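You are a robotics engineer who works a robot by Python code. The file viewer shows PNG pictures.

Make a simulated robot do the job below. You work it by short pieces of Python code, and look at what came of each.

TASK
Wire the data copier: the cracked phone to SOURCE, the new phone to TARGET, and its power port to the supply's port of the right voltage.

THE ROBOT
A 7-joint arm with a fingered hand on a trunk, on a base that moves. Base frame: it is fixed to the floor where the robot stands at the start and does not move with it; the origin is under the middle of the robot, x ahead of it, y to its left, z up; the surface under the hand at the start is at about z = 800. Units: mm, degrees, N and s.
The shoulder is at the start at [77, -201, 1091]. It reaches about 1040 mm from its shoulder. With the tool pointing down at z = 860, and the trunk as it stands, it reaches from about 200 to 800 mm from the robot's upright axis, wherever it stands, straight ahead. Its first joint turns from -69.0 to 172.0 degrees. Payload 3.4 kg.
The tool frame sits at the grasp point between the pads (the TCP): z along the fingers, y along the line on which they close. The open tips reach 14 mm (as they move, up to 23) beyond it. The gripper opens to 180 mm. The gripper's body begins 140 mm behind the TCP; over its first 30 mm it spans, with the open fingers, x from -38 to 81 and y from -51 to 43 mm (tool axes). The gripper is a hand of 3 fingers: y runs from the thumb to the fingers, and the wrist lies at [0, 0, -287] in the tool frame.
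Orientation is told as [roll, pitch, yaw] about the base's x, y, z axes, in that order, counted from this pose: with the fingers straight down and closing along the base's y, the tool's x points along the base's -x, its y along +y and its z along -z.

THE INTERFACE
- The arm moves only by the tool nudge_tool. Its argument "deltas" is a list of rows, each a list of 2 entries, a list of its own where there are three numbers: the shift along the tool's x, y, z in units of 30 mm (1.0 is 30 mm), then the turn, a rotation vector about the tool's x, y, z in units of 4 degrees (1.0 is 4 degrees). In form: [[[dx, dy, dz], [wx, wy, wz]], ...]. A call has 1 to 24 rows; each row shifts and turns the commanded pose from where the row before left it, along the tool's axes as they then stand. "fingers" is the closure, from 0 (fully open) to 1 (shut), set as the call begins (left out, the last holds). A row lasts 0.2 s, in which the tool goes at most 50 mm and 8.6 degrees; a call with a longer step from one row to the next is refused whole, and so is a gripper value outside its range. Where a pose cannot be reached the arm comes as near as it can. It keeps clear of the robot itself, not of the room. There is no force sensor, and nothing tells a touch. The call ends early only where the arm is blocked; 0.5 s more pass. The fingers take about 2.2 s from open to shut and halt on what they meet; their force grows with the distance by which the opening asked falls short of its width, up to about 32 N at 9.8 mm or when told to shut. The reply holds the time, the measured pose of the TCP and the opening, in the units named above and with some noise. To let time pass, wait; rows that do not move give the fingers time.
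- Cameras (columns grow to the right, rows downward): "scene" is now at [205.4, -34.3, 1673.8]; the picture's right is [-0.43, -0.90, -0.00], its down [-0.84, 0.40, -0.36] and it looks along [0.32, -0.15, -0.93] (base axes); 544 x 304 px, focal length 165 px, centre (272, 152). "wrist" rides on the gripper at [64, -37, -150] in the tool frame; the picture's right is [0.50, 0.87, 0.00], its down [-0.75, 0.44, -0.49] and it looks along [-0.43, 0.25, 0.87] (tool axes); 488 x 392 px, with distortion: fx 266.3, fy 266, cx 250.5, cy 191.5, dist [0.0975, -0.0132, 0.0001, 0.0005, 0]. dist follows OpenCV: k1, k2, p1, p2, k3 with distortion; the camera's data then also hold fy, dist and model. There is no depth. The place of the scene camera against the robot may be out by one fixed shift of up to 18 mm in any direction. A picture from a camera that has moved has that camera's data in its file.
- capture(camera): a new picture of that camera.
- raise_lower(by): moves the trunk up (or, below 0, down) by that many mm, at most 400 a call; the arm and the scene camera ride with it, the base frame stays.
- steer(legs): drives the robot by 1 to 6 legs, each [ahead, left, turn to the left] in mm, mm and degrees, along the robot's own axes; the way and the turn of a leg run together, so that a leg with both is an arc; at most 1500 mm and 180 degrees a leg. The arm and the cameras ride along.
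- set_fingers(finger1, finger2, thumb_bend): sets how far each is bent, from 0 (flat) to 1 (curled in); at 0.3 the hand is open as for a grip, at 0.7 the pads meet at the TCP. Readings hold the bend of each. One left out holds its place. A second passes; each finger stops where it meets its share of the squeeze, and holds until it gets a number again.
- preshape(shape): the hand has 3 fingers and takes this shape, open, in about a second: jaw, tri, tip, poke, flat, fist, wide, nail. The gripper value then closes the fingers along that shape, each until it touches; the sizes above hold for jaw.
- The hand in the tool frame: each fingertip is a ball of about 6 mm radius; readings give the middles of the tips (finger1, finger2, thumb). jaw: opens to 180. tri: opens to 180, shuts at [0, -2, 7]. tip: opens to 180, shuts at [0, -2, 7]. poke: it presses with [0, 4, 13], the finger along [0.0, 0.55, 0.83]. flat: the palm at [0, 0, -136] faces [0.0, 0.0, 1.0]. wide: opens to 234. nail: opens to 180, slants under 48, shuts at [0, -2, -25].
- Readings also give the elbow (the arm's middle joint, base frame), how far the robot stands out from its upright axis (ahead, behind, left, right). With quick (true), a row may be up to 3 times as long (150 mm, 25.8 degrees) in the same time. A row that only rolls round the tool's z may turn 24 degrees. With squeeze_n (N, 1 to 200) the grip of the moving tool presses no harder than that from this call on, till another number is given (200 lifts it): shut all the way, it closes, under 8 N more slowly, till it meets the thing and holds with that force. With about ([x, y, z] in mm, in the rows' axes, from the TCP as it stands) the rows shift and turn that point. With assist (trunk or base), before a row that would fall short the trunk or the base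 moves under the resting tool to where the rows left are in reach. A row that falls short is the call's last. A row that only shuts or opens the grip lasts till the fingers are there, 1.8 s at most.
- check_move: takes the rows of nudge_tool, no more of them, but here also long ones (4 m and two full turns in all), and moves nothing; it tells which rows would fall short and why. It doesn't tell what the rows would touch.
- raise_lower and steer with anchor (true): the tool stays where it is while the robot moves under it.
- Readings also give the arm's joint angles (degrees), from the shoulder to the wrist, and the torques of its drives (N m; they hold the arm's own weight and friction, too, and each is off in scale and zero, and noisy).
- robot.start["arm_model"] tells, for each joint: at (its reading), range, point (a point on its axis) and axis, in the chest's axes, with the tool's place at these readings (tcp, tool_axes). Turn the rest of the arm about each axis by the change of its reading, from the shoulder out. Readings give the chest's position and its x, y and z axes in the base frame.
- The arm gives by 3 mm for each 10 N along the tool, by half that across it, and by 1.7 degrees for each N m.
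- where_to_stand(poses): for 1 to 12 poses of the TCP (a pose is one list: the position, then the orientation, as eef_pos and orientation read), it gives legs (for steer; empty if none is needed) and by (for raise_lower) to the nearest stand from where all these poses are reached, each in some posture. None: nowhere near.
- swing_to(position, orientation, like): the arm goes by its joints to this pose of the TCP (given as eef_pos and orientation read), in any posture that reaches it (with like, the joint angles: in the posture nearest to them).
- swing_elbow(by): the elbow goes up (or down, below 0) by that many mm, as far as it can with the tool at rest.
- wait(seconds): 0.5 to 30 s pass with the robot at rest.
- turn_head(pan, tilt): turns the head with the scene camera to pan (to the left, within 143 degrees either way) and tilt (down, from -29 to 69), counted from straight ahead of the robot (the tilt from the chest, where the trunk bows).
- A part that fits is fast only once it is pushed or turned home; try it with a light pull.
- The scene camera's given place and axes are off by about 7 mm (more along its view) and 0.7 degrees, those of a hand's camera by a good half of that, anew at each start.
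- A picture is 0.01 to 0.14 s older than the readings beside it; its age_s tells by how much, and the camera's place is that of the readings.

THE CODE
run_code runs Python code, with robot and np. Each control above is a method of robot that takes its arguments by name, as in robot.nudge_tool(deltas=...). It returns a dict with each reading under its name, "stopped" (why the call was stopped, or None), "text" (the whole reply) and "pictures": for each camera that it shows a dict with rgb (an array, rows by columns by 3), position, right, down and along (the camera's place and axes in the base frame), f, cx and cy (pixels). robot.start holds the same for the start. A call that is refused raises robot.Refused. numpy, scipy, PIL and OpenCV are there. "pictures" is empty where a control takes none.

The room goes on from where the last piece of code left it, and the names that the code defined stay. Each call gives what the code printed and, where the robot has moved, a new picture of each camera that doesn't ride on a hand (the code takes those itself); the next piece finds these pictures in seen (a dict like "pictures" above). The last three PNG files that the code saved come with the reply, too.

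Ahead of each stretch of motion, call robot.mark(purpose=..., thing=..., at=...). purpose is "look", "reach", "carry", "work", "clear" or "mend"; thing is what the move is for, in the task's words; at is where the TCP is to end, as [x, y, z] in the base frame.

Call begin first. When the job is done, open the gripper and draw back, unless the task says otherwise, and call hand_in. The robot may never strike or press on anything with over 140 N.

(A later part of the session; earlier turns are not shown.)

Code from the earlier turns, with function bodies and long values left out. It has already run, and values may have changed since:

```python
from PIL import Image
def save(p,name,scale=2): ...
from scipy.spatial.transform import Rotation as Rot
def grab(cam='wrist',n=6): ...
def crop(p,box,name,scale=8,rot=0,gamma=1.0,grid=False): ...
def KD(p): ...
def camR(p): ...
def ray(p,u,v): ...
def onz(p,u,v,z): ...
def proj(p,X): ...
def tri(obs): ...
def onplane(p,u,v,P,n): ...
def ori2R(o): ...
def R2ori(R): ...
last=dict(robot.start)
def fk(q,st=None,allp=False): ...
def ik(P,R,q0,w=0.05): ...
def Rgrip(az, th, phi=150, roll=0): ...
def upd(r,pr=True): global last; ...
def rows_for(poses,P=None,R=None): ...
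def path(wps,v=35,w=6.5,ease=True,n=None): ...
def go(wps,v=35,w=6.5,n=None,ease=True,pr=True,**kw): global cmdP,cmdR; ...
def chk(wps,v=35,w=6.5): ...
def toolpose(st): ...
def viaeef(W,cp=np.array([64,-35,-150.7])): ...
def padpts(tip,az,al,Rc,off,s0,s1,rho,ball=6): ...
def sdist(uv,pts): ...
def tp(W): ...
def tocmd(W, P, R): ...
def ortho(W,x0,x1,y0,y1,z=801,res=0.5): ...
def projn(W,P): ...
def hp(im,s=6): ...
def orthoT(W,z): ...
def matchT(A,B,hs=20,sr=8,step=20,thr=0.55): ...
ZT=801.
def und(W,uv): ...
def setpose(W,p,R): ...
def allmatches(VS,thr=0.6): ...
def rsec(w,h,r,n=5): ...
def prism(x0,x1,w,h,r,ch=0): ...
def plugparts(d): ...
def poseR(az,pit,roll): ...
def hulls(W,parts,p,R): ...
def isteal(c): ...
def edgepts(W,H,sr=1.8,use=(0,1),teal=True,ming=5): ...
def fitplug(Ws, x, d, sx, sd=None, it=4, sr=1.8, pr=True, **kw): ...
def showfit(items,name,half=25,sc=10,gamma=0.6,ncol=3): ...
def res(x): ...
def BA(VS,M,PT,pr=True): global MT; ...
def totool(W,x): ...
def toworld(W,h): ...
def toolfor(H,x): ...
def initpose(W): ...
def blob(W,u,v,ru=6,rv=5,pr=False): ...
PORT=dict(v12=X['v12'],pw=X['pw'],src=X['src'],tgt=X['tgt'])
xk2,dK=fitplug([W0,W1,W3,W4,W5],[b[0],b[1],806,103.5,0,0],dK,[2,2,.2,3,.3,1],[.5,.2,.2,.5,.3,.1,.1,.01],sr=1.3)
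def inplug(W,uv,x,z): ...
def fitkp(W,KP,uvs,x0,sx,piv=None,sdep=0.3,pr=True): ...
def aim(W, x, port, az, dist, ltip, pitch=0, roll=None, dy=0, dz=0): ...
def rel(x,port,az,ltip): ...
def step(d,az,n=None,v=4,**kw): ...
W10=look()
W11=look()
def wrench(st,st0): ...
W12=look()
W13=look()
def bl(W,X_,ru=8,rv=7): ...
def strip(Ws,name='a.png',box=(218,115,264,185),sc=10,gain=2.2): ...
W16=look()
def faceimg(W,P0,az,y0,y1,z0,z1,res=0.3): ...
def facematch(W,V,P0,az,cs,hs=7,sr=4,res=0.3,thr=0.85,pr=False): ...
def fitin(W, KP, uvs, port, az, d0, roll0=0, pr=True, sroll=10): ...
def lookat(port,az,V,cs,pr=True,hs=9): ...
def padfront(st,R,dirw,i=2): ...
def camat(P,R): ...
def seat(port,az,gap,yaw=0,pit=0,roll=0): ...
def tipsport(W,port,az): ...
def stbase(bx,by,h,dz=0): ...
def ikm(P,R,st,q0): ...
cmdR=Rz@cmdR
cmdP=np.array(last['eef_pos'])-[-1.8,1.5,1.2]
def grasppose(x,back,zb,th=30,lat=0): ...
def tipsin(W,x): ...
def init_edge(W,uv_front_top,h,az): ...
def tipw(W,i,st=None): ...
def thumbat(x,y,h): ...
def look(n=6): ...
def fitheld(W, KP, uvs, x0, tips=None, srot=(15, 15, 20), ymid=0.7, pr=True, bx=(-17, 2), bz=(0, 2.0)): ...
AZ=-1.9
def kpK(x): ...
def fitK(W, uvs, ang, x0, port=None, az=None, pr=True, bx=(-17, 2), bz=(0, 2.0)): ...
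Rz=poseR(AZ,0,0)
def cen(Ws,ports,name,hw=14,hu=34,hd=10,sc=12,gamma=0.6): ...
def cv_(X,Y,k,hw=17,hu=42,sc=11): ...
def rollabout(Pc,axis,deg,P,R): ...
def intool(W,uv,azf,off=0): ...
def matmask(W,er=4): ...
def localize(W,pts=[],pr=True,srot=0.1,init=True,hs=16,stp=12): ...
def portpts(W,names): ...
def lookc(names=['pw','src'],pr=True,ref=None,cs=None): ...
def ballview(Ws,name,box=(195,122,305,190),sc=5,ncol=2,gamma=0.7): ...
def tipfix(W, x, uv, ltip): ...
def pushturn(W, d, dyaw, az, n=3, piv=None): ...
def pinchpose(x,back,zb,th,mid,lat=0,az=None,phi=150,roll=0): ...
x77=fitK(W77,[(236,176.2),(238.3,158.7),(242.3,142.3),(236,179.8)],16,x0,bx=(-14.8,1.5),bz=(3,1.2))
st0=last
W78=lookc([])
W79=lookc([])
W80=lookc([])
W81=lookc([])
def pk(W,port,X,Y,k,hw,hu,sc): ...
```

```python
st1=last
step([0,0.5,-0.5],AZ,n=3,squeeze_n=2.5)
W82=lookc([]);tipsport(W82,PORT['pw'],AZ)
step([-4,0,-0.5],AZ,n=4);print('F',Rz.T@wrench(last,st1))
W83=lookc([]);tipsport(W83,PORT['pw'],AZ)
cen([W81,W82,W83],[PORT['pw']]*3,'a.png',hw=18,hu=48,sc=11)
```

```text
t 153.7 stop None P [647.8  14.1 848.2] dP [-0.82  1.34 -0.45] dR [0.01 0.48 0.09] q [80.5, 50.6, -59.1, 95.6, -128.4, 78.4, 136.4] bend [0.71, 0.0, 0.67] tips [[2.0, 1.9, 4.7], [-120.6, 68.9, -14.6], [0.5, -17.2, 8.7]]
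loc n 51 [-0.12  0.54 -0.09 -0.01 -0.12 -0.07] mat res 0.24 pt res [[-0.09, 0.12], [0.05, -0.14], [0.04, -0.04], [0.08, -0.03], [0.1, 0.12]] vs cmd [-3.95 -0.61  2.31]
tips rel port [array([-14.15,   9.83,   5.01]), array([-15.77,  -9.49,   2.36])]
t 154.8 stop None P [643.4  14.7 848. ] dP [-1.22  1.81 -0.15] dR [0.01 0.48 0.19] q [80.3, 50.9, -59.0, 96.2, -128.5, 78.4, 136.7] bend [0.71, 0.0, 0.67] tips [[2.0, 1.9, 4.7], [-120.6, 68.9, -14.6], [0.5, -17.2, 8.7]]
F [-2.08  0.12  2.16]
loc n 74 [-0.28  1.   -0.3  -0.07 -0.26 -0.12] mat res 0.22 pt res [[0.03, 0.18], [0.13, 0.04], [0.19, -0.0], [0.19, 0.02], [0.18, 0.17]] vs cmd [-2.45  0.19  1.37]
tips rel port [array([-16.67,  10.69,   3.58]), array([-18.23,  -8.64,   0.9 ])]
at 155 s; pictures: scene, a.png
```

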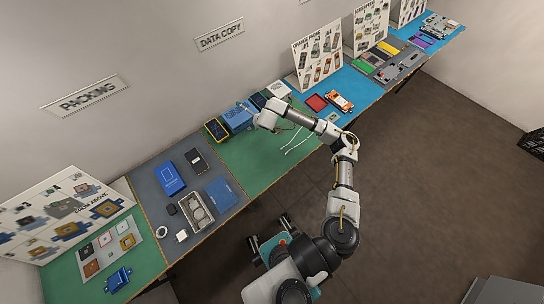

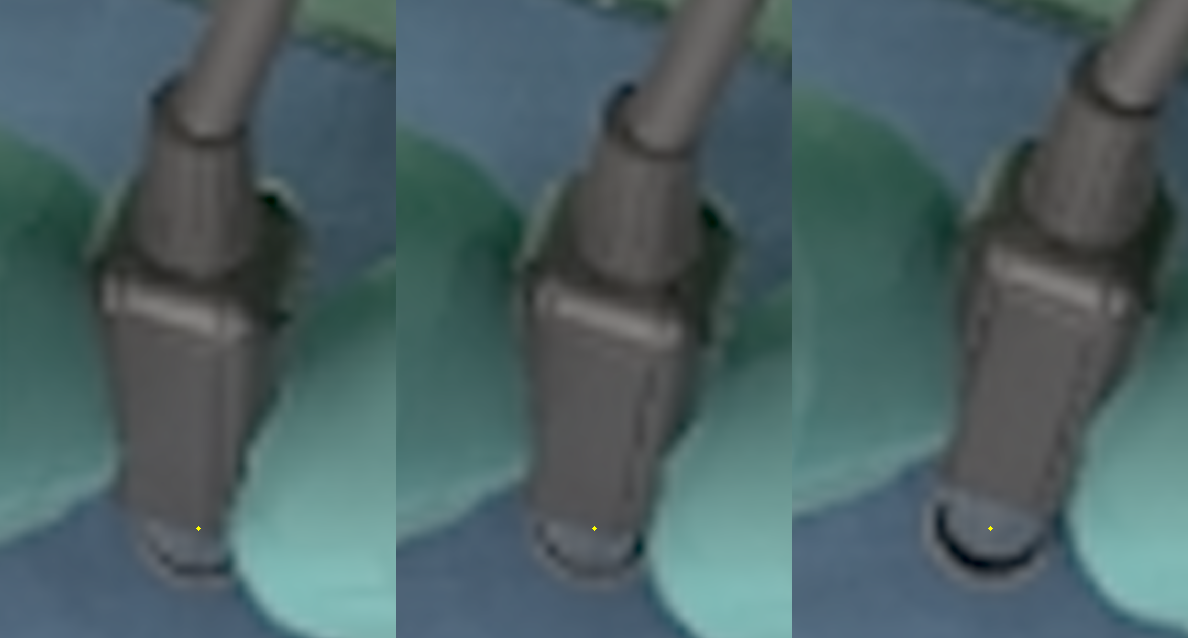

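```python
P,R=tp(W83);tb=P+R@np.array(last['fingertips'][2]);print(tb)
tgt=cmdP+np.array([-22,2,ZT+9.6-tb[2]])
robot.mark(purpose='mend',thing='power cable plug, set down for a grip at its shoulders',at=[float(v) for v in tgt])
go([(cmdP+[-10,0,-4],cmdR),(tgt,cmdR)],v=9)
upd(robot.set_fingers(finger1=0.685,thumb_bend=0.62))
W84=lookc(['pw'])
Image.fromarray(np.clip(W84['rgb'],0,255).astype(np.uint8)).resize((976,784),Image.BICUBIC).save('b.png')
crop(W84,(205,115,275,195),'a.png',10,gamma=0.55,grid=5)
```

```text
[641.84  -4.65 841.95]
t 156.7 stop None P [621.7  16.6 817. ] dP [-0.92  1.71  0.2 ] dR [0.01 0.48 0.09] q [76.5, 53.4, -59.4, 100.7, -130.3, 76.6, 139.7] bend [0.71, 0.0, 0.67] tips [[2.0, 1.9, 4.7], [-120.6, 68.9, -14.6], [0.5, -17.2, 8.7]]
t 158.0 stop None P [621.8  16.6 816. ] dP [-0.82  1.71 -0.8 ] dR [0.01 0.48 0.09] q [76.5, 53.4, -59.4, 100.6, -130.3, 76.6, 139.6] bend [0.69, 0.0, 0.62] tips [[7.9, 5.0, 5.3], [-120.6, 68.9, -14.6], [0.9, -22.6, 6.8]]
loc n 116 [ 0.46 -0.17 -0.21  0.04 -0.04  0.01] mat res 0.12 pt res [[0.0, -0.17], [-0.03, 0.05], [0.02, -0.04], [-0.02, -0.02], [-0.03, -0.05], [-0.05, 0.11]] vs cmd [-3.27  0.17  2.24]
at 158 s; pictures: scene, b.png, a.png
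```

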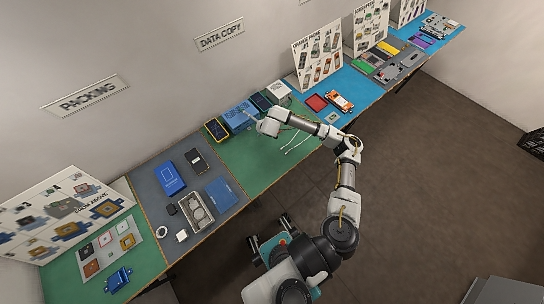

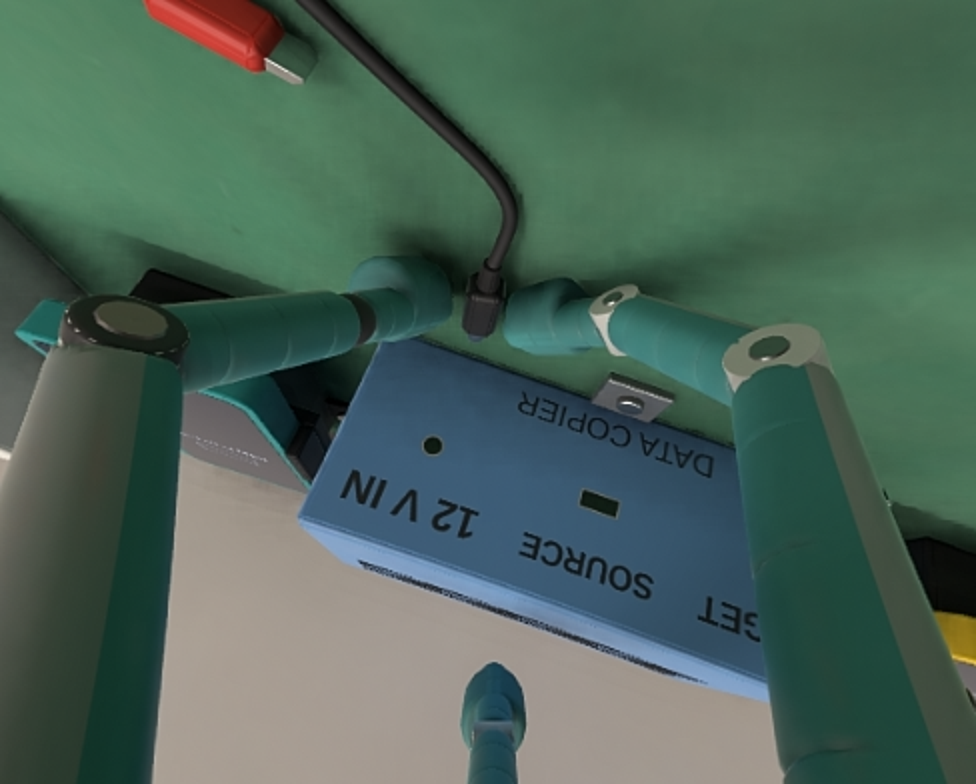

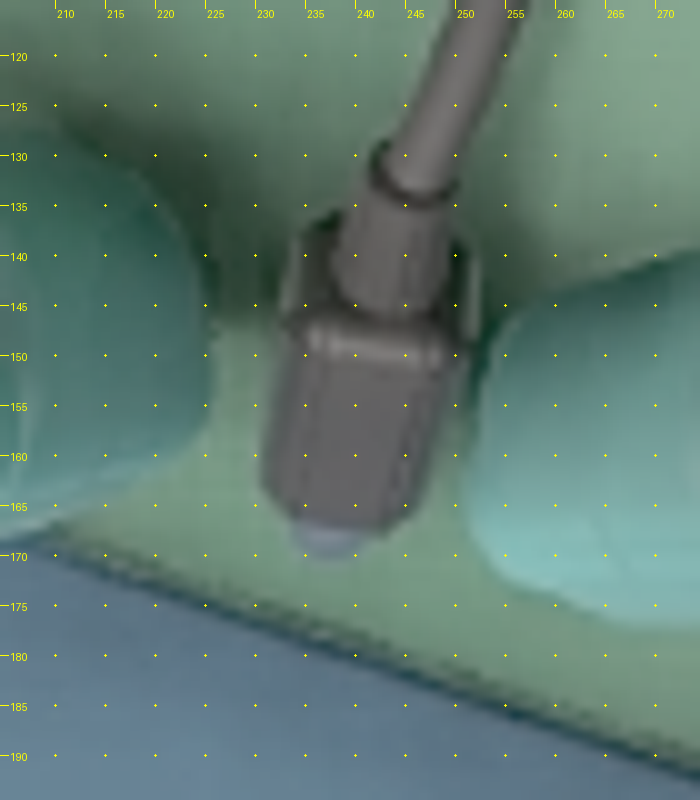

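```python
X=np.array(onz(W84,238.5,162,ZT+6.5)).ravel();x=np.r_[X,0,0,-12]
for _ in range(3): x,_d=fitplug([W84],x,dK,[2,2,0.7,8,3,15],sr=2.2)
showfit([(W84,x,dK)],'a.png',half=28,sc=10);tipsin(W84,x);P,R=tp(W84);print(P+np.array(last['fingertips'])@R.T)
```

```text
pose [625.76   6.6  808.    -2.03  -1.76  -9.54] dims [20.27 10.05 10.    2.22  9.35  5.28  5.3   2.65] n [72] rms 0.68
pose [624.87   6.73 808.5   -1.91  -2.35  -8.56] dims [20.27 10.05 10.    2.22  9.35  5.28  5.3   2.65] n [66] rms 0.65
pose [624.26   6.72 808.82  -2.68  -1.58 -14.57] dims [20.27 10.05 10.    2.22  9.35  5.28  5.3   2.65] n [71] rms 0.59
   tips in plug frame [array([-6.88, 13.9 ,  1.11]), array([ -7.71, -14.5 ,   3.55])]
[[618.07  20.92 810.13]
 [721.49  53.19 906.32]
 [615.98  -7.41 812.59]]
at 158 s; pictures: a.png
```

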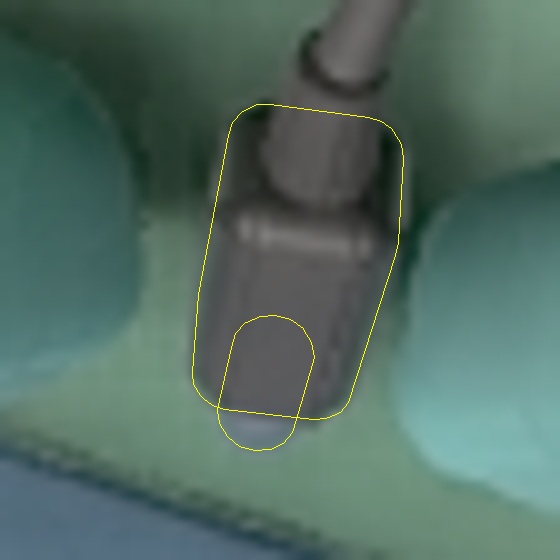

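```python
xk1=x.copy()
M6=np.array([3.25,-5.2,7.2])
Pg,Rg=pinchpose(xk1,21.5,13.5,28,M6,phi=160)
Pc,Rc=tocmd(W84,Pg,Rg);print(Pc,cmdP)
robot.mark(purpose='reach',thing='power cable plug, at its rear corners',at=[float(v) for v in Pc])
Rm=Rot.from_rotvec(0.3*Rot.from_matrix(Rc@cmdR.T).as_rotvec()).as_matrix()@cmdR
go([(cmdP+[-4,-1,6],Rm),(Pc,Rc)],v=6,w=4.5)
upd(robot.set_fingers(finger1=0.675,thumb_bend=0.648))
W85=lookc(['pw','src'])
for _ in range(3): x,_d=fitplug([W84,W85],x,dK,[2,2,1,8,3,15],sr=2.2)
showfit([(W84,x,dK),(W85,x,dK)],'a.png',half=28,sc=10);tipsin(W85,x)
```

```text
[607.12  11.29 820.89] [622.62  14.89 816.8 ]
t 159.8 stop None P [604.9  12.1 820.5] dP [-2.22  0.81 -0.39] dR [-0.02  0.43 -0.08] q [77.5, 53.9, -57.0, 93.0, -115.7, 78.9, 135.7] bend [0.68, 0.0, 0.62] tips [[9.8, 5.5, 7.1], [-120.6, 68.9, -14.6], [0.0, -23.6, 7.6]]
t 160.7 stop None P [604.8  12.  820.4] dP [-2.32  0.71 -0.49] dR [-0.02  0.43 -0.08] q [77.5, 53.9, -57.0, 93.0, -115.7, 78.9, 135.7] bend [0.67, 0.0, 0.64] tips [[12.0, 7.2, 7.3], [-120.6, 68.9, -14.6], [0.2, -20.4, 6.9]]
loc n 113 [ 0.08  0.31  0.07  0.06 -0.06 -0.03] mat res 0.12 pt res [[-0.01, -0.15], [-0.08, -0.02], [0.02, 0.02], [0.06, -0.04], [0.04, -0.04], [0.08, 0.01], [0.09, 0.18]] vs cmd [-3.36 -0.58  1.84]
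pose [626.65   6.39 807.56  -2.44  -0.9  -11.7 ] dims [20.27 10.05 10.    2.22  9.35  5.28  5.3   2.65] n [72, 89] rms 0.56
pose [626.77   6.4  807.49  -2.36  -0.94 -12.03] dims [20.27 10.05 10.    2.22  9.35  5.28  5.3   2.65] n [72, 91] rms 0.57
pose [626.7    6.4  807.54  -2.34  -1.01 -11.96] dims [20.27 10.05 10.    2.22  9.35  5.28  5.3   2.65] n [73, 90] rms 0.58
   tips in plug frame [array([-27.43,  14.25,   4.08]), array([-26.47, -15.73,   5.32])]
at 161 s; pictures: scene, a.png
```

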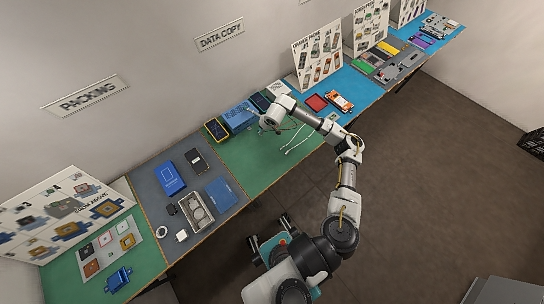

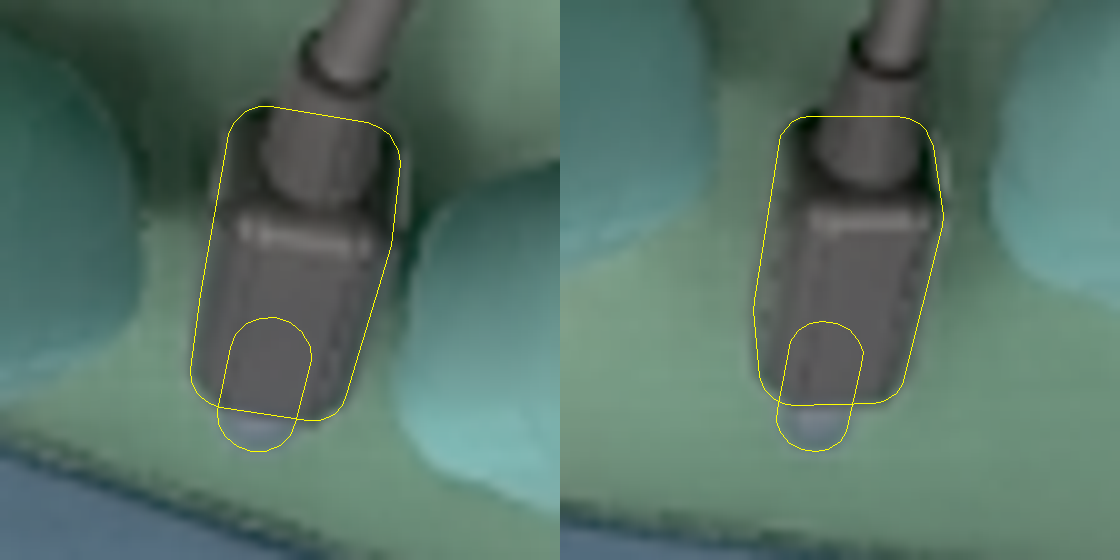

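```python
xk1=x.copy();Rk=poseR(xk1[3],0,0)
upd(robot.set_fingers(finger1=0.688,thumb_bend=0.665))
W=dict(W85);W['st']=last;tipsin(W,xk1)
P,R=tp(W85);tt=np.array([Rk.T@(P+R@np.array(last['fingertips'][i])-xk1[:3]) for i in(0,2)]);m=tt.mean(0);print(tt)
st0=last
step([-23.0-m[0]+0.5,-m[1],-(m[2]+xk1[2]-ZT-8.6)],xk1[3],n=2);print('F',Rz.T@wrench(last,st0))
W86=lookc(['pw','src'])
for _ in range(2): x,_d=fitplug([W84,W85,W86],x,dK,[2,2,1,8,3,15],sr=2.2)
showfit([(W86,x,dK)],'a.png',half=28,sc=10);tipsin(W86,x)
```

```text
t 161.6 stop None P [604.8  12.  820.4] dP [-2.32  0.71 -0.49] dR [-0.02  0.43 -0.08] q [77.5, 53.9, -57.0, 93.0, -115.7, 78.9, 135.7] bend [0.68, 0.0, 0.65] tips [[10.4, 6.0, 7.5], [-120.6, 68.9, -14.6], [0.3, -15.8, 6.9]]
   tips in plug frame [array([-26.39,  12.56,   4.44]), array([-25.13, -11.39,   6.02])]
[[-26.31  12.56   4.91]
 [-25.02 -11.39   6.47]]
t 162.4 stop None P [608.5  11.9 816.1] dP [-1.75  1.33 -1.16] dR [-0.02  0.43 -0.08] q [77.3, 53.6, -57.1, 92.3, -115.9, 78.5, 135.4] bend [0.68, 0.0, 0.65] tips [[8.8, 6.2, 7.2], [-120.6, 68.9, -14.6], [0.3, -15.8, 6.9]]
F [ 1.99  0.22 -3.08]
loc n 115 [-0.14  0.39 -0.08 -0.04 -0.09 -0.03] mat res 0.11 pt res [[0.02, -0.1], [-0.28, -0.14], [0.03, 0.03], [0.07, 0.02], [0.08, 0.0], [0.04, 0.05], [0.08, 0.16]] vs cmd [-3.94 -0.65  2.52]
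pose [626.91   6.5  807.44  -1.94  -1.06  -7.02] dims [20.27 10.05 10.    2.22  9.35  5.28  5.3   2.65] n [81, 89, 61] rms 0.55
pose [626.97   6.51 807.39  -1.93  -1.02  -6.87] dims [20.27 10.05 10.    2.22  9.35  5.28  5.3   2.65] n [80, 89, 59] rms 0.56
   tips in plug frame [array([-22.7 ,  11.56,   2.72]), array([-22.85, -12.02,   3.26])]
at 162 s; pictures: scene, a.png
```

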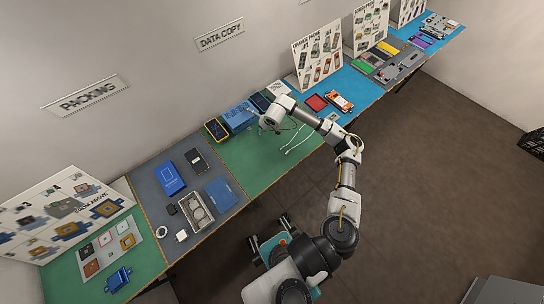

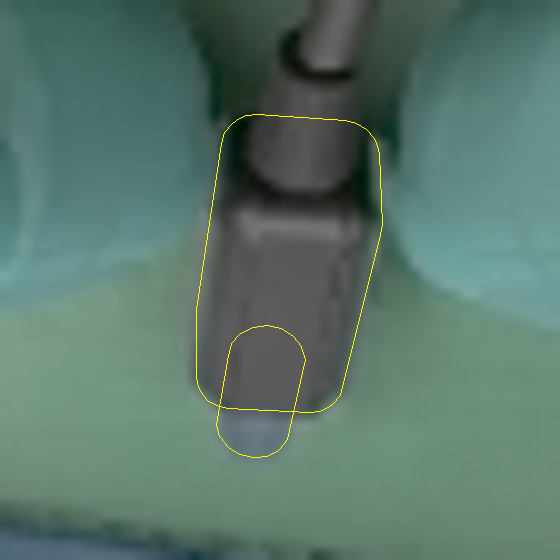

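```python
upd(robot.wait(seconds=0.5))
W87=lookc(['pw','src']);W87b=W87
xa=x.copy();xa[5]=0
for _ in range(3): xa,_d=fitplug([W87],xa,dK,[3,2,1.5,8,1,15],sr=2.0)
xb=x.copy();xb[5]=0;xb[2]=806;xb[0]+=2.5;xb[4]=0
for _ in range(3): xb,_d=fitplug([W87],xb,dK,[3,2,0.05,8,0.1,15],sr=2.0)
showfit([(W87,xa,dK),(W87,xb,dK)],'a.png',half=28,sc=10);tipsin(W87,xa);tipsin(W87,xb)
ballview(['W85','W87'],'b.png',box=(200,122,290,195),sc=6)
```

```text
t 162.9 stop None P [608.4  11.9 815.9] dP [-1.85  1.33 -1.36] dR [-0.02  0.43 -0.08] q [77.3, 53.6, -57.1, 92.3, -115.9, 78.5, 135.4] bend [0.68, 0.0, 0.66] tips [[8.8, 6.2, 7.2], [-120.6, 68.9, -14.6], [0.3, -15.8, 6.9]]
loc n 110 [-0.13  0.44 -0.06 -0.03 -0.1  -0.03] mat res 0.13 pt res [[0.02, -0.1], [-0.17, -0.1], [0.03, 0.07], [0.08, -0.03], [0.09, 0.02], [0.04, 0.03], [0.12, 0.21]] vs cmd [-4.11 -0.45  2.2 ]
pose [627.03   6.54 807.31  -1.54  -0.99  -0.29] dims [20.27 10.05 10.    2.22  9.35  5.28  5.3   2.65] n [57] rms 0.25
pose [627.03   6.54 807.3   -1.56  -0.98  -0.27] dims [20.27 10.05 10.    2.22  9.35  5.28  5.3   2.65] n [57] rms 0.25
pose [627.04   6.54 807.3   -1.56  -0.97  -0.26] dims [20.27 10.05 10.    2.22  9.35  5.28  5.3   2.65] n [57] rms 0.25
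pose [629.04   6.68 806.    -3.05  -0.     7.19] dims [20.27 10.05 10.    2.22  9.35  5.28  5.3   2.65] n [63] rms 0.32
pose [629.04   6.68 806.    -3.05  -0.     7.2 ] dims [20.27 10.05 10.    2.22  9.35  5.28  5.3   2.65] n [63] rms 0.32
pose [629.04   6.68 806.    -3.05  -0.     7.2 ] dims [20.27 10.05 10.    2.22  9.35  5.28  5.3   2.65] n [63] rms 0.32
   tips in plug frame [array([-22.88,  11.87,   2.51]), array([-23.16, -11.71,   3.05])]
   tips in plug frame [array([-25.12,  11.02,   4.19]), array([-24.79, -12.56,   4.74])]
at 163 s; pictures: scene, a.png, b.png
```

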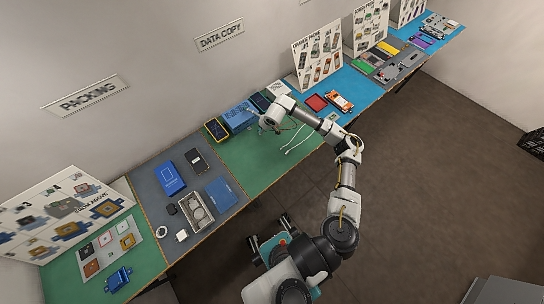

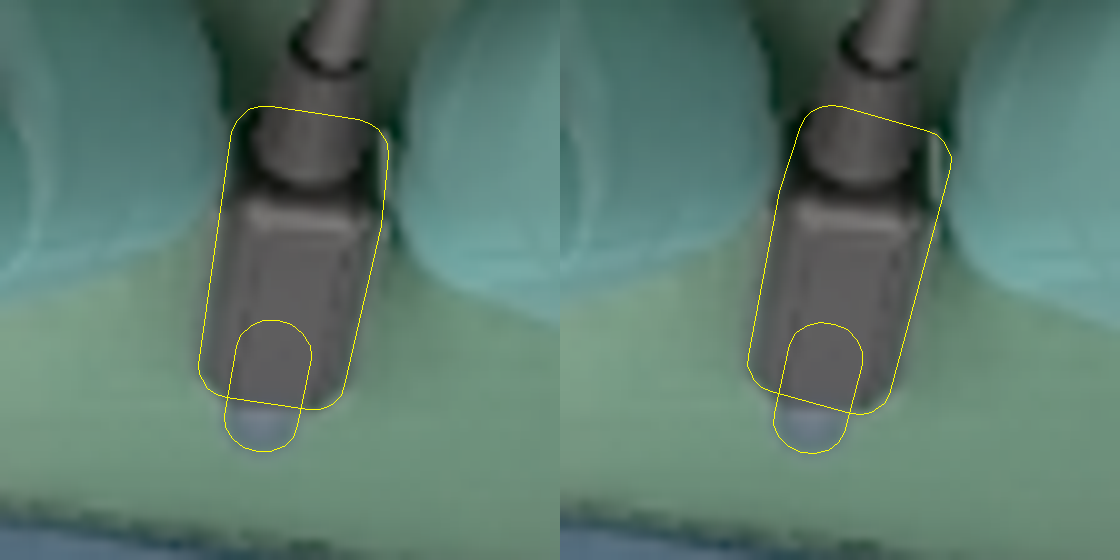

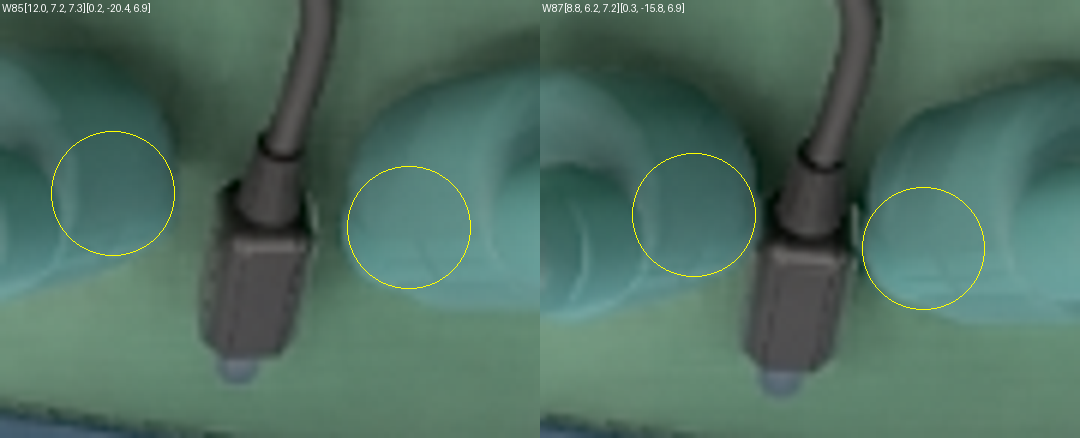

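```python
xk1=xa.copy();Rk=poseR(xk1[3],0,0)
Pm=cmdP+cmdR@np.array(last['fingertips'])[[0,2]].mean(0)
P1,R1=rollabout(Pm,[0,0,1],3,cmdP,cmdR)
go([(P1+Rk@[0.6,0,0],R1)],n=1,squeeze_n=5)
upd(robot.set_fingers(finger1=0.71,thumb_bend=0.69));print('F',Rz.T@wrench(last,st0))
upd(robot.wait(seconds=0.5))
W88=lookc(['pw','src']);tipsin(W88,xk1)
ballview(['W87','W88'],'b.png',box=(200,122,290,195),sc=6)
```

```text
t 163.7 stop None P [608.6  11.8 816.1] dP [-2.1   1.15 -1.16] dR [-0.12  0.46 -0.03] q [77.1, 54.0, -56.8, 91.6, -114.3, 77.7, 131.5] bend [0.68, 0.0, 0.66] tips [[8.8, 6.2, 7.2], [-120.6, 68.9, -14.6], [-0.2, -15.1, 7.1]]
t 164.9 stop None P [609.   12.4 818.4] dP [-1.7   1.75  1.14] dR [-0.2   0.28 -0.13] q [77.1, 54.0, -56.8, 91.6, -114.3, 77.8, 131.6] bend [0.7, 0.0, 0.68] tips [[6.0, 4.2, 7.1], [-120.6, 68.9, -14.6], [-0.1, -15.2, 9.4]]
F [ 2.04  0.28 -3.26]
t 165.5 stop None P [609.   12.6 818.5] dP [-1.7   1.95  1.24] dR [-0.2   0.28 -0.13] q [77.1, 54.0, -56.8, 91.6, -114.3, 77.8, 131.6] bend [0.7, 0.0, 0.68] tips [[6.0, 4.2, 7.1], [-120.6, 68.9, -14.6], [-0.1, -15.2, 9.4]]
loc n 156 [ 0.13  0.07  0.13  0.07 -0.01 -0.  ] mat res 0.12 pt res [[-0.03, -0.23], [-0.42, -0.14], [0.02, -0.05], [0.05, -0.03], [0.01, 0.05], [0.01, 0.03], [0.04, 0.13]] vs cmd [-4.78 -0.78  3.6 ]
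   tips in plug frame [array([-21.85,   8.71,   4.93]), array([-20.99, -11.6 ,   2.57])]
at 166 s; pictures: scene, b.png
```

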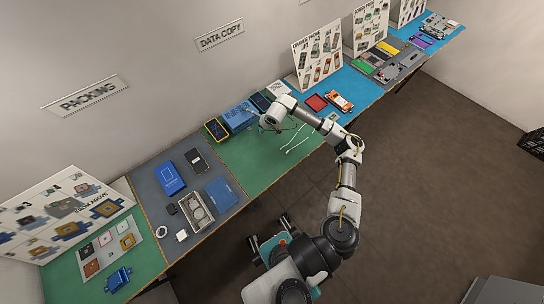

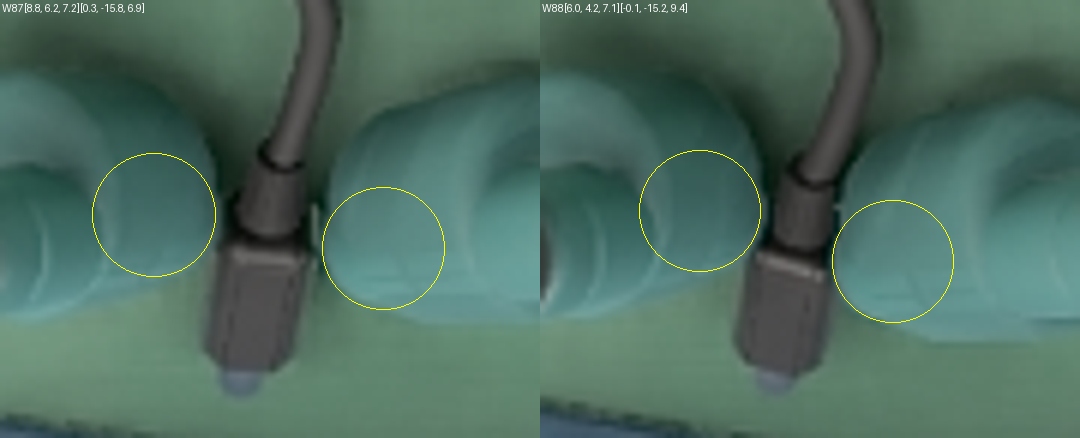

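```python
x=xk1.copy();x[4]=-6
for _ in range(3): x,_d=fitplug([W88],x,dK,[2,2,0.4,8,6,15],sr=2.0)
tipsin(W88,x);x88=x.copy()
Pe,Re=aim(W88,x88,PORT['pw'],AZ,12,9.3,dz=1.0,pitch=x88[4])
Pe=Pe+[-1,0,1.5]
robot.mark(purpose='carry',thing='power cable plug to the copier power port',at=[float(v) for v in Pe])
go([(cmdP+[0,0,9],cmdR),(Pe,Re)],v=6,w=4)
W89=lookc(['pw','src'])
ballview(['W88','W89'],'b.png',box=(200,122,290,195),sc=6)
crop(W89,(218,135,262,200),'a.png',14,gamma=0.55,grid=5)
```

```text
pose [628.84   6.54 807.42   1.51  -3.92   2.3 ] dims [20.27 10.05 10.    2.22  9.35  5.28  5.3   2.65] n [37] rms 0.32
pose [628.85   6.69 807.46   2.09  -3.41   3.79] dims [20.27 10.05 10.    2.22  9.35  5.28  5.3   2.65] n [49] rms 0.43
pose [628.79   6.67 807.49   1.95  -3.43   4.  ] dims [20.27 10.05 10.    2.22  9.35  5.28  5.3   2.65] n [50] rms 0.43
   tips in plug frame [array([-23.2 ,   9.95,   3.73]), array([-23.49, -10.37,   1.33])]
t 167.7 stop None P [618.5  11.5 852.3] dP [-1.75  1.91 -1.58] dR [-0.01  0.43  0.07] q [80.7, 52.0, -55.9, 90.4, -115.1, 82.3, 135.0] bend [0.7, 0.0, 0.67] tips [[5.0, 2.6, 6.8], [-120.6, 68.9, -14.6], [0.0, -17.5, 9.2]]
loc n 274 [ 0.03  0.38 -0.02  0.02 -0.07 -0.04] mat res 0.15 pt res [[0.02, -0.05], [-0.05, 0.03], [0.04, -0.06], [0.05, 0.02], [0.08, -0.04], [0.02, -0.05], [0.04, 0.04]] vs cmd [-4.15 -0.65  1.36]
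at 168 s; pictures: scene, b.png, a.png
```

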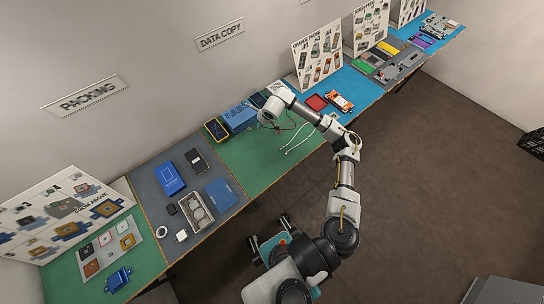

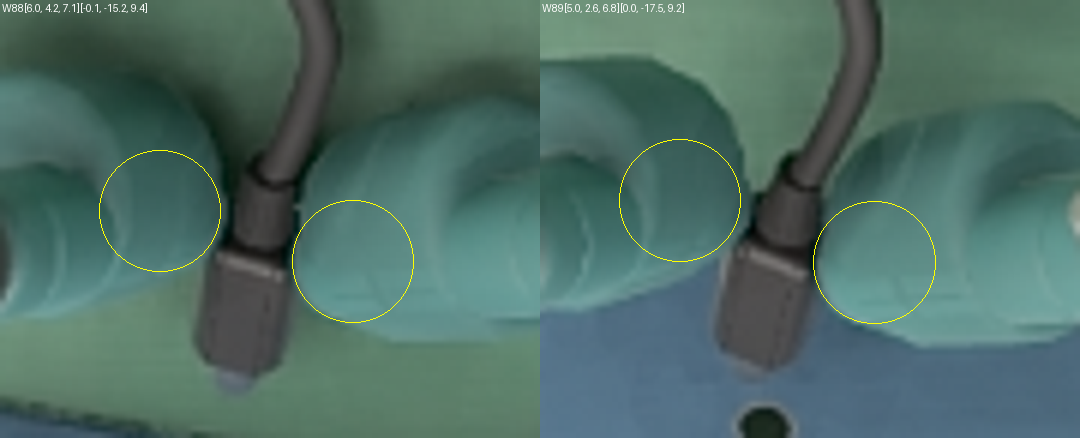

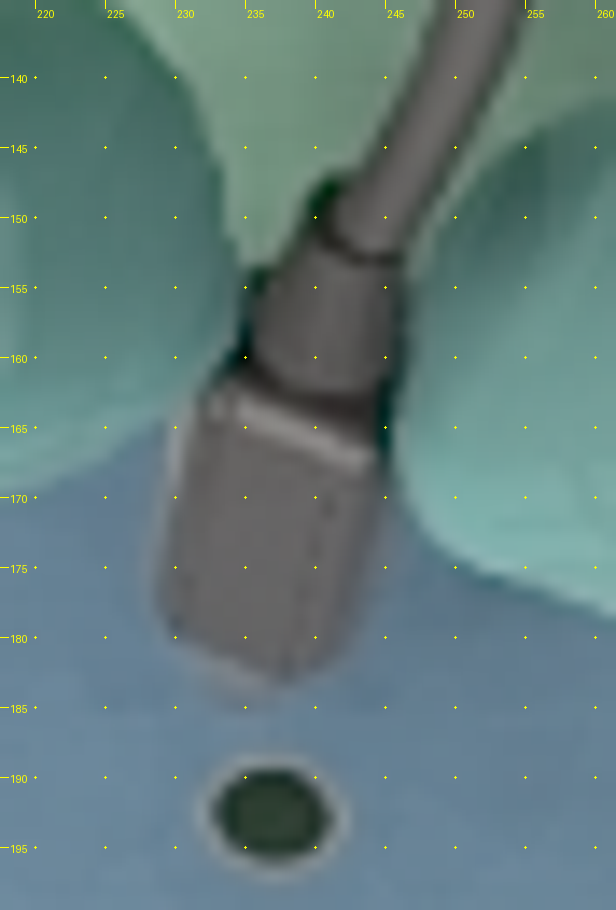

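```python
x0=toworld(W89,totool(W88,x88))
x89=fitK(W89,[(234.8,182.3),(238.7,165.5),(243.3,150.3),(234.3,185)],22,x0,bx=(-23,0.8),bz=(2.5,1.0));rel(x89,PORT['pw'],AZ,9.3)
x89b,_=fitplug([W89],x89,dK,[.5,.5,.5,5,5,6]);rel(x89b,PORT['pw'],AZ,9.3)
showfit([(W89,x89,dK),(W89,x89b,dK)],'a.png',half=26,sc=10)
```

```text
plug [637.96   2.04 841.43  -5.02  -6.05  11.46] res [-0.31 -0.64 -0.11  0.04  0.06  0.06  0.22  0.45] balls [array([-23.1,   9.6,   1.7]), array([-23.1, -11.2,   2.7])]  
tip rel port (axial,left,up) [-13.1   -2.57  -0.6 ] yaw -3.1 pitch -6.0 roll 11.5
pose [638.09   1.89 841.5   -4.95  -5.08   8.1 ] dims [20.27 10.05 10.    2.22  9.35  5.28  5.3   2.65] n [44] rms 0.4
tip rel port (axial,left,up) [-12.94  -2.72  -0.38] yaw -3.1 pitch -5.1 roll 8.1
at 168 s; pictures: a.png
```

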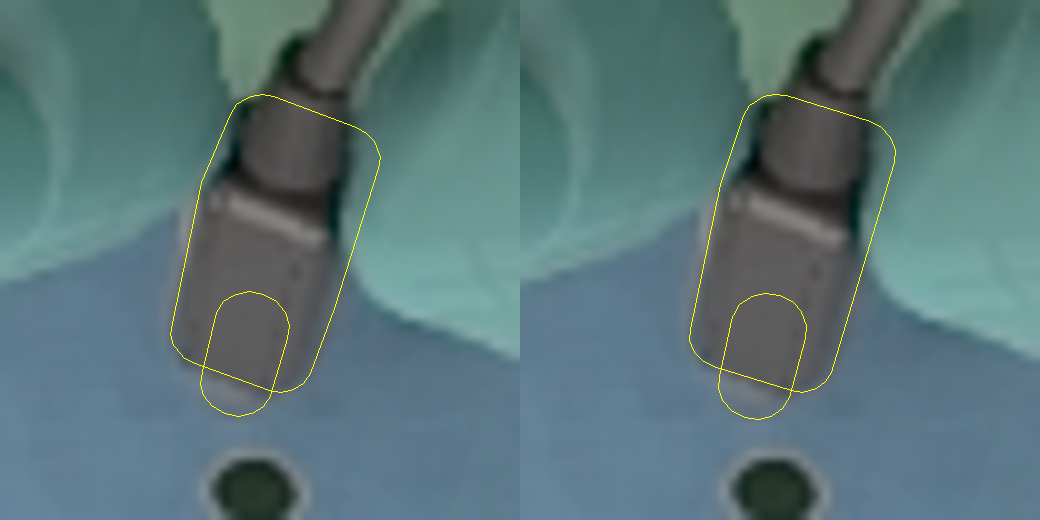

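```python
x89=0.5*(x89+x89b);x89[4]=-6.5
Pe,Re=aim(W89,x89,PORT['pw'],AZ,4.5,9.3,dz=0.5,pitch=0)
robot.mark(purpose='work',thing='power cable plug into the copier power port',at=[float(v) for v in Pe])
go([(Pe,Re)],v=3,w=2)
W90=lookc(['src'])
x90=toworld(W90,totool(W89,x89));t=rel(x90,PORT['pw'],AZ,9.3)
crop(W90,(218,135,262,200),'a.png',14,gamma=0.55,grid=5);print(projn(W90,PORT['pw']),projn(W90,x90[:3]+poseR(*x90[3:])[:,0]*9.3))
```

```text
t 169.3 stop None P [625.1  12.1 849.5] dP [-1.92  1.79 -1.84] dR [-0.22  0.34 -0.06] q [77.4, 55.0, -54.9, 94.4, -116.9, 74.6, 133.8] bend [0.7, 0.0, 0.67] tips [[5.0, 2.6, 6.8], [-120.6, 68.9, -14.6], [0.0, -17.5, 9.2]]
loc n 194 [-0.01  0.57  0.01  0.03 -0.12 -0.06] mat res 0.15 pt res [[-0.18, -0.07], [0.08, -0.02], [0.12, -0.04], [0.11, 0.01], [0.1, -0.02], [0.09, 0.13]] vs cmd [-3.98 -0.82  1.62]
tip rel port (axial,left,up) [-4.37 -0.36  0.71] yaw -0.3 pitch -0.1 roll 9.5
[[234.97 183.93]] [[235.03 182.  ]]
at 169 s; pictures: scene, a.png
```

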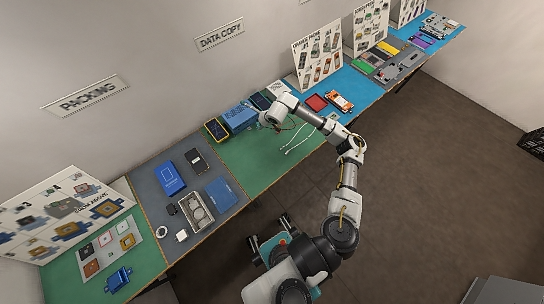

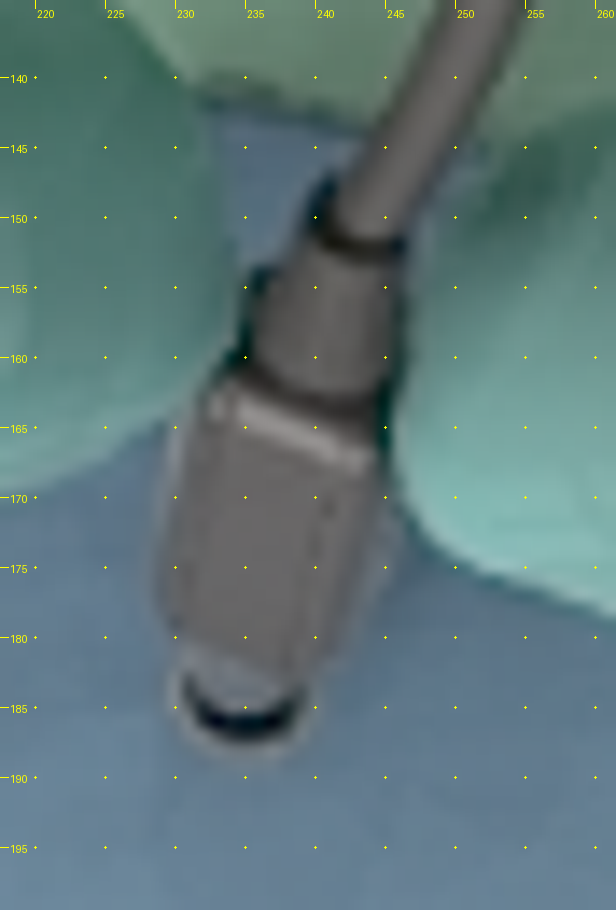

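```python
st0=last
step([6.5,0.3,-0.4],AZ,n=4);print('F',Rz.T@wrench(last,st0))
W91=lookc(['src'])
t=rel(toworld(W91,totool(W89,x89)),PORT['pw'],AZ,9.3);tipsport(W91,PORT['pw'],AZ)
cen([W90,W91],[PORT['pw']]*2,'a.png',hw=22,hu=44,sc=11)
```

```text
t 170.2 stop None P [629.9  11.4 850.5] dP [-3.63  1.   -0.44] dR [-0.18  0.43 -0.06] q [77.6, 54.3, -55.0, 93.4, -117.1, 74.7, 133.4] bend [0.7, 0.0, 0.67] tips [[5.4, 2.3, 5.8], [-120.6, 68.9, -14.6], [0.0, -17.5, 9.2]]
F [ 3.21  0.54 -1.15]
loc n 177 [ 0.1   0.44  0.03  0.06 -0.09 -0.05] mat res 0.19 pt res [[-0.03, -0.05], [0.1, -0.06], [0.1, -0.08], [0.05, -0.07], [0.03, -0.07], [0.02, 0.08]] vs cmd [-6.11 -0.52  1.69]
tip rel port (axial,left,up) [0.02 0.18 0.44] yaw -0.2 pitch -0.0 roll 9.5
tips rel port [array([-33.43,   9.35,   4.34]), array([-32.52, -11.12,   0.74])]
at 170 s; pictures: scene, a.png
```

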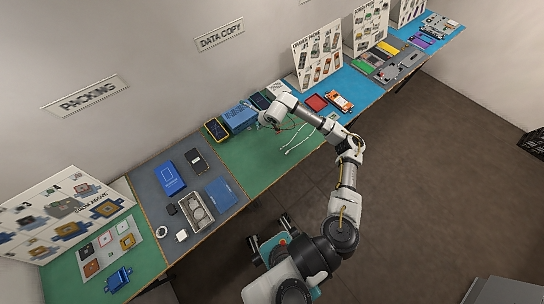

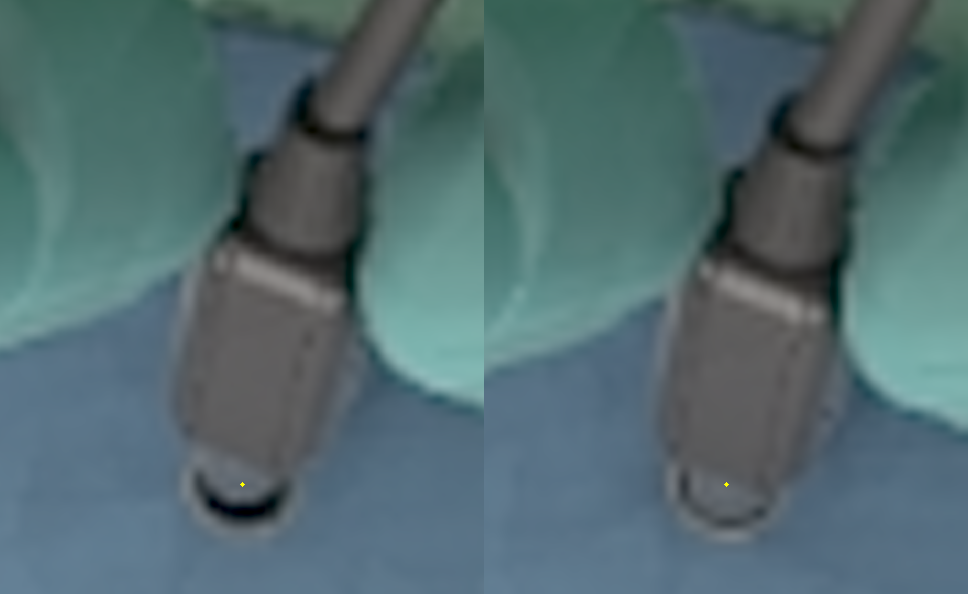

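```python
step([2.5,0,0],AZ,n=2)
step([3,0,0],AZ,n=3,squeeze_n=10);print('F',Rz.T@wrench(last,st0))
W92=lookc(['src'])
t=rel(toworld(W92,totool(W89,x89)),PORT['pw'],AZ,9.3);tipsport(W92,PORT['pw'],AZ)
cen([W91,W92],[PORT['pw']]*2,'a.png',hw=22,hu=44,sc=11)
```

```text
t 171.1 stop None P [633.   11.1 850.2] dP [-3.03  0.79 -0.74] dR [-0.22  0.34 -0.06] q [77.8, 53.8, -55.0, 92.7, -117.2, 74.6, 133.1] bend [0.71, 0.0, 0.67] tips [[3.3, 0.7, 6.1], [-120.6, 68.9, -14.6], [0.0, -17.5, 9.2]]
t 171.9 stop None P [636.7  13.3 851.4] dP [-2.33  3.09  0.46] dR [-0.22  0.34 -0.06] q [77.9, 53.4, -55.0, 92.1, -117.3, 74.6, 132.8] bend [0.71, 0.0, 0.68] tips [[2.3, 1.8, 5.4], [-120.6, 68.9, -14.6], [0.1, -15.9, 9.1]]
F [ 1.89  0.34 -1.37]
loc n 140 [-0.17  0.43 -0.08 -0.04 -0.1  -0.05] mat res 0.17 pt res [[2.19, -0.68], [-0.06, 0.06], [0.02, -0.07], [0.05, -0.03], [0.06, 0.04], [0.12, 0.2]] vs cmd [-4.28 -0.15  2.17]
tip rel port (axial,left,up) [7.32 0.61 0.9 ] yaw -0.2 pitch -0.1 roll 9.4
tips rel port [array([-24.07,   8.3 ,   6.71]), array([-24.92,  -9.15,   1.56])]
at 172 s; pictures: scene, a.png
```

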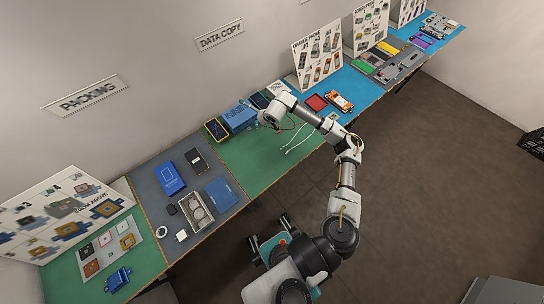

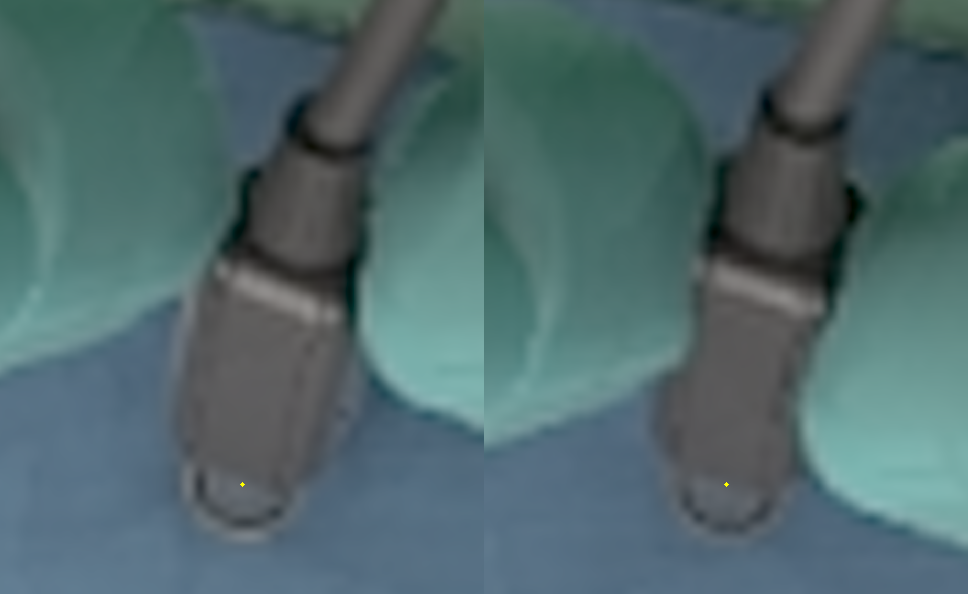

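```python
step([-3,0,0],AZ,n=2,squeeze_n=5)
x92=np.r_[PORT['pw']-Rz[:,0]*9.7,AZ+2,0,10]
Hh=totool(W92,x92)
Pw,Rw=toolfor(Hh,np.r_[615,8,ZT+8.3,48,0,6]);Pc,Rc=tocmd(W92,Pw,Rw)
tb=Pw+np.array(last['fingertips'])@Rw.T;print(tb)
Rm=Rot.from_rotvec(0.35*Rot.from_matrix(Rc@cmdR.T).as_rotvec()).as_matrix()@cmdR
wps=[(cmdP+[-18,-2,-3],Rm),(Pc+[0,0,8],Rc),(Pc,Rc)]
robot.mark(purpose='mend',thing='power cable plug, set down for a three-finger grip',at=[float(v) for v in Pc])
go(wps,v=9,w=5.5)
W93=look();localize(W93);P,R=tp(W93);print(P+np.array(last['fingertips'])@R.T)
Image.fromarray(np.clip(W93['rgb'],0,255).astype(np.uint8)).resize((976,784),Image.BICUBIC).save('b.png')
```

```text
t 172.7 stop None P [635.7  11.  850.2] dP [-0.33  0.69 -0.74] dR [-0.26  0.25 -0.06] q [77.7, 53.7, -55.0, 92.6, -117.3, 74.5, 133.0] bend [0.7, 0.0, 0.68] tips [[5.1, 2.5, 5.9], [-120.6, 68.9, -14.6], [0.2, -15.3, 9.8]]
[[596.49   3.5  813.49]
 [647.78  98.25 908.47]
 [610.84  -8.48 810.9 ]]
t 175.5 stop None P [601.2   2.5 818.5] dP [-2.08  1.33 -0.21] dR [0.32 0.27 0.11] q [69.6, 57.2, -50.6, 77.9, -86.8, 70.8, 62.7] bend [0.7, 0.0, 0.68] tips [[5.1, 2.5, 5.9], [-120.6, 68.9, -14.6], [-0.1, -16.1, 9.6]]
loc n 192 [-0.32  1.51  0.56 -0.04 -0.11 -0.03] mat res 0.1 pt res [] vs cmd [-2.85 -1.06  1.28]
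[[597.86   2.68 812.65]
 [649.65  96.35 908.42]
 [612.75  -9.9  810.04]]
at 176 s; pictures: scene, b.png
```

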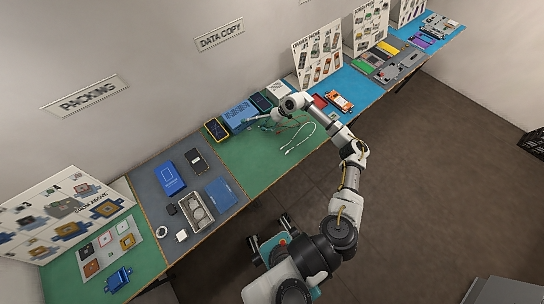

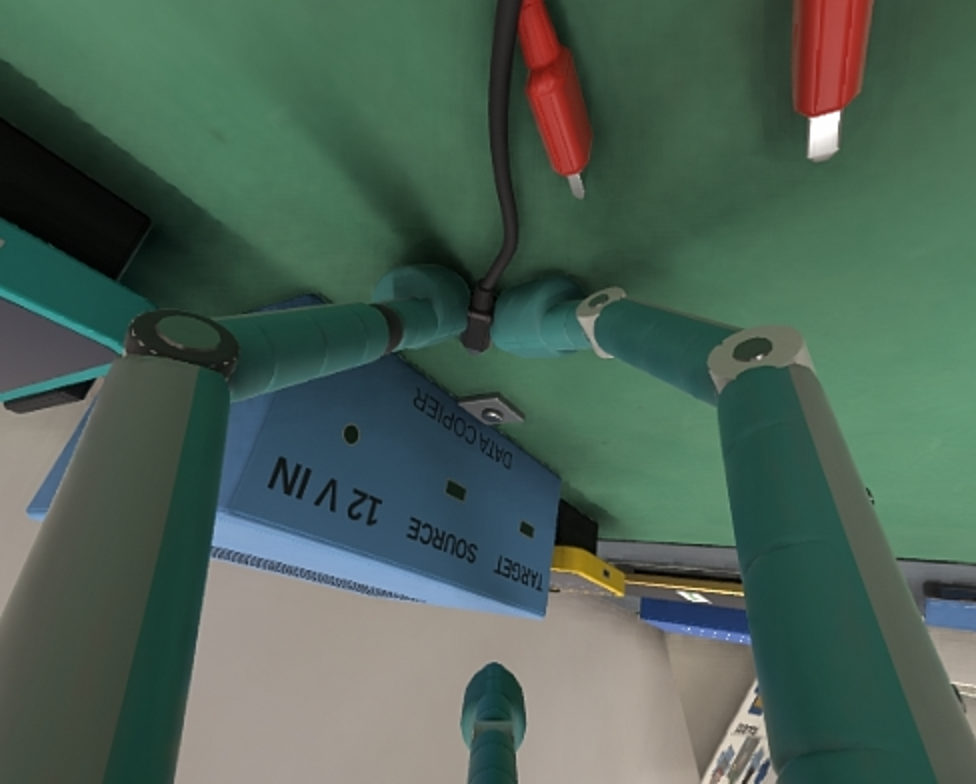

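```python
upd(robot.set_fingers(finger1=0.68,thumb_bend=0.615))
W94=look();localize(W94)
X=np.array(onz(W94,238,172,ZT+6.5)).ravel();x=np.r_[616,8,807,48,0,0]
for _ in range(3): x,_d=fitplug([W94],x,dK,[3,3,0.5,8,1,15],sr=2.5)
showfit([(W94,x,dK)],'a.png',half=28,sc=10);tipsin(W94,x)
```

```text
t 177.2 stop None P [601.4   2.6 818.3] dP [-1.88  1.43 -0.41] dR [ 0.35  0.39 -0.03] q [69.6, 57.2, -50.7, 77.9, -86.8, 70.8, 62.8] bend [0.68, 0.0, 0.62] tips [[9.8, 5.2, 6.2], [-120.6, 68.9, -14.6], [-0.2, -25.2, 8.3]]
loc n 190 [-0.13  1.23  0.66 -0.03 -0.06 -0.03] mat res 0.09 pt res [] vs cmd [-2.67 -1.1   1.14]
pose [616.14   3.91 807.29  38.46 -10.01   4.93] dims [20.27 10.05 10.    2.22  9.35  5.28  5.3   2.65] n [71] rms 0.54
pose [615.54   3.38 807.75  38.84 -10.47   5.93] dims [20.27 10.05 10.    2.22  9.35  5.28  5.3   2.65] n [69] rms 0.58
pose [615.08   2.96 808.12  39.05 -10.72   6.55] dims [20.27 10.05 10.    2.22  9.35  5.28  5.3   2.65] n [68] rms 0.57
   tips in plug frame [array([-16.73,  14.05,  -1.26]), array([-11.86, -17.64,  -0.55])]
at 177 s; pictures: scene, a.png
```

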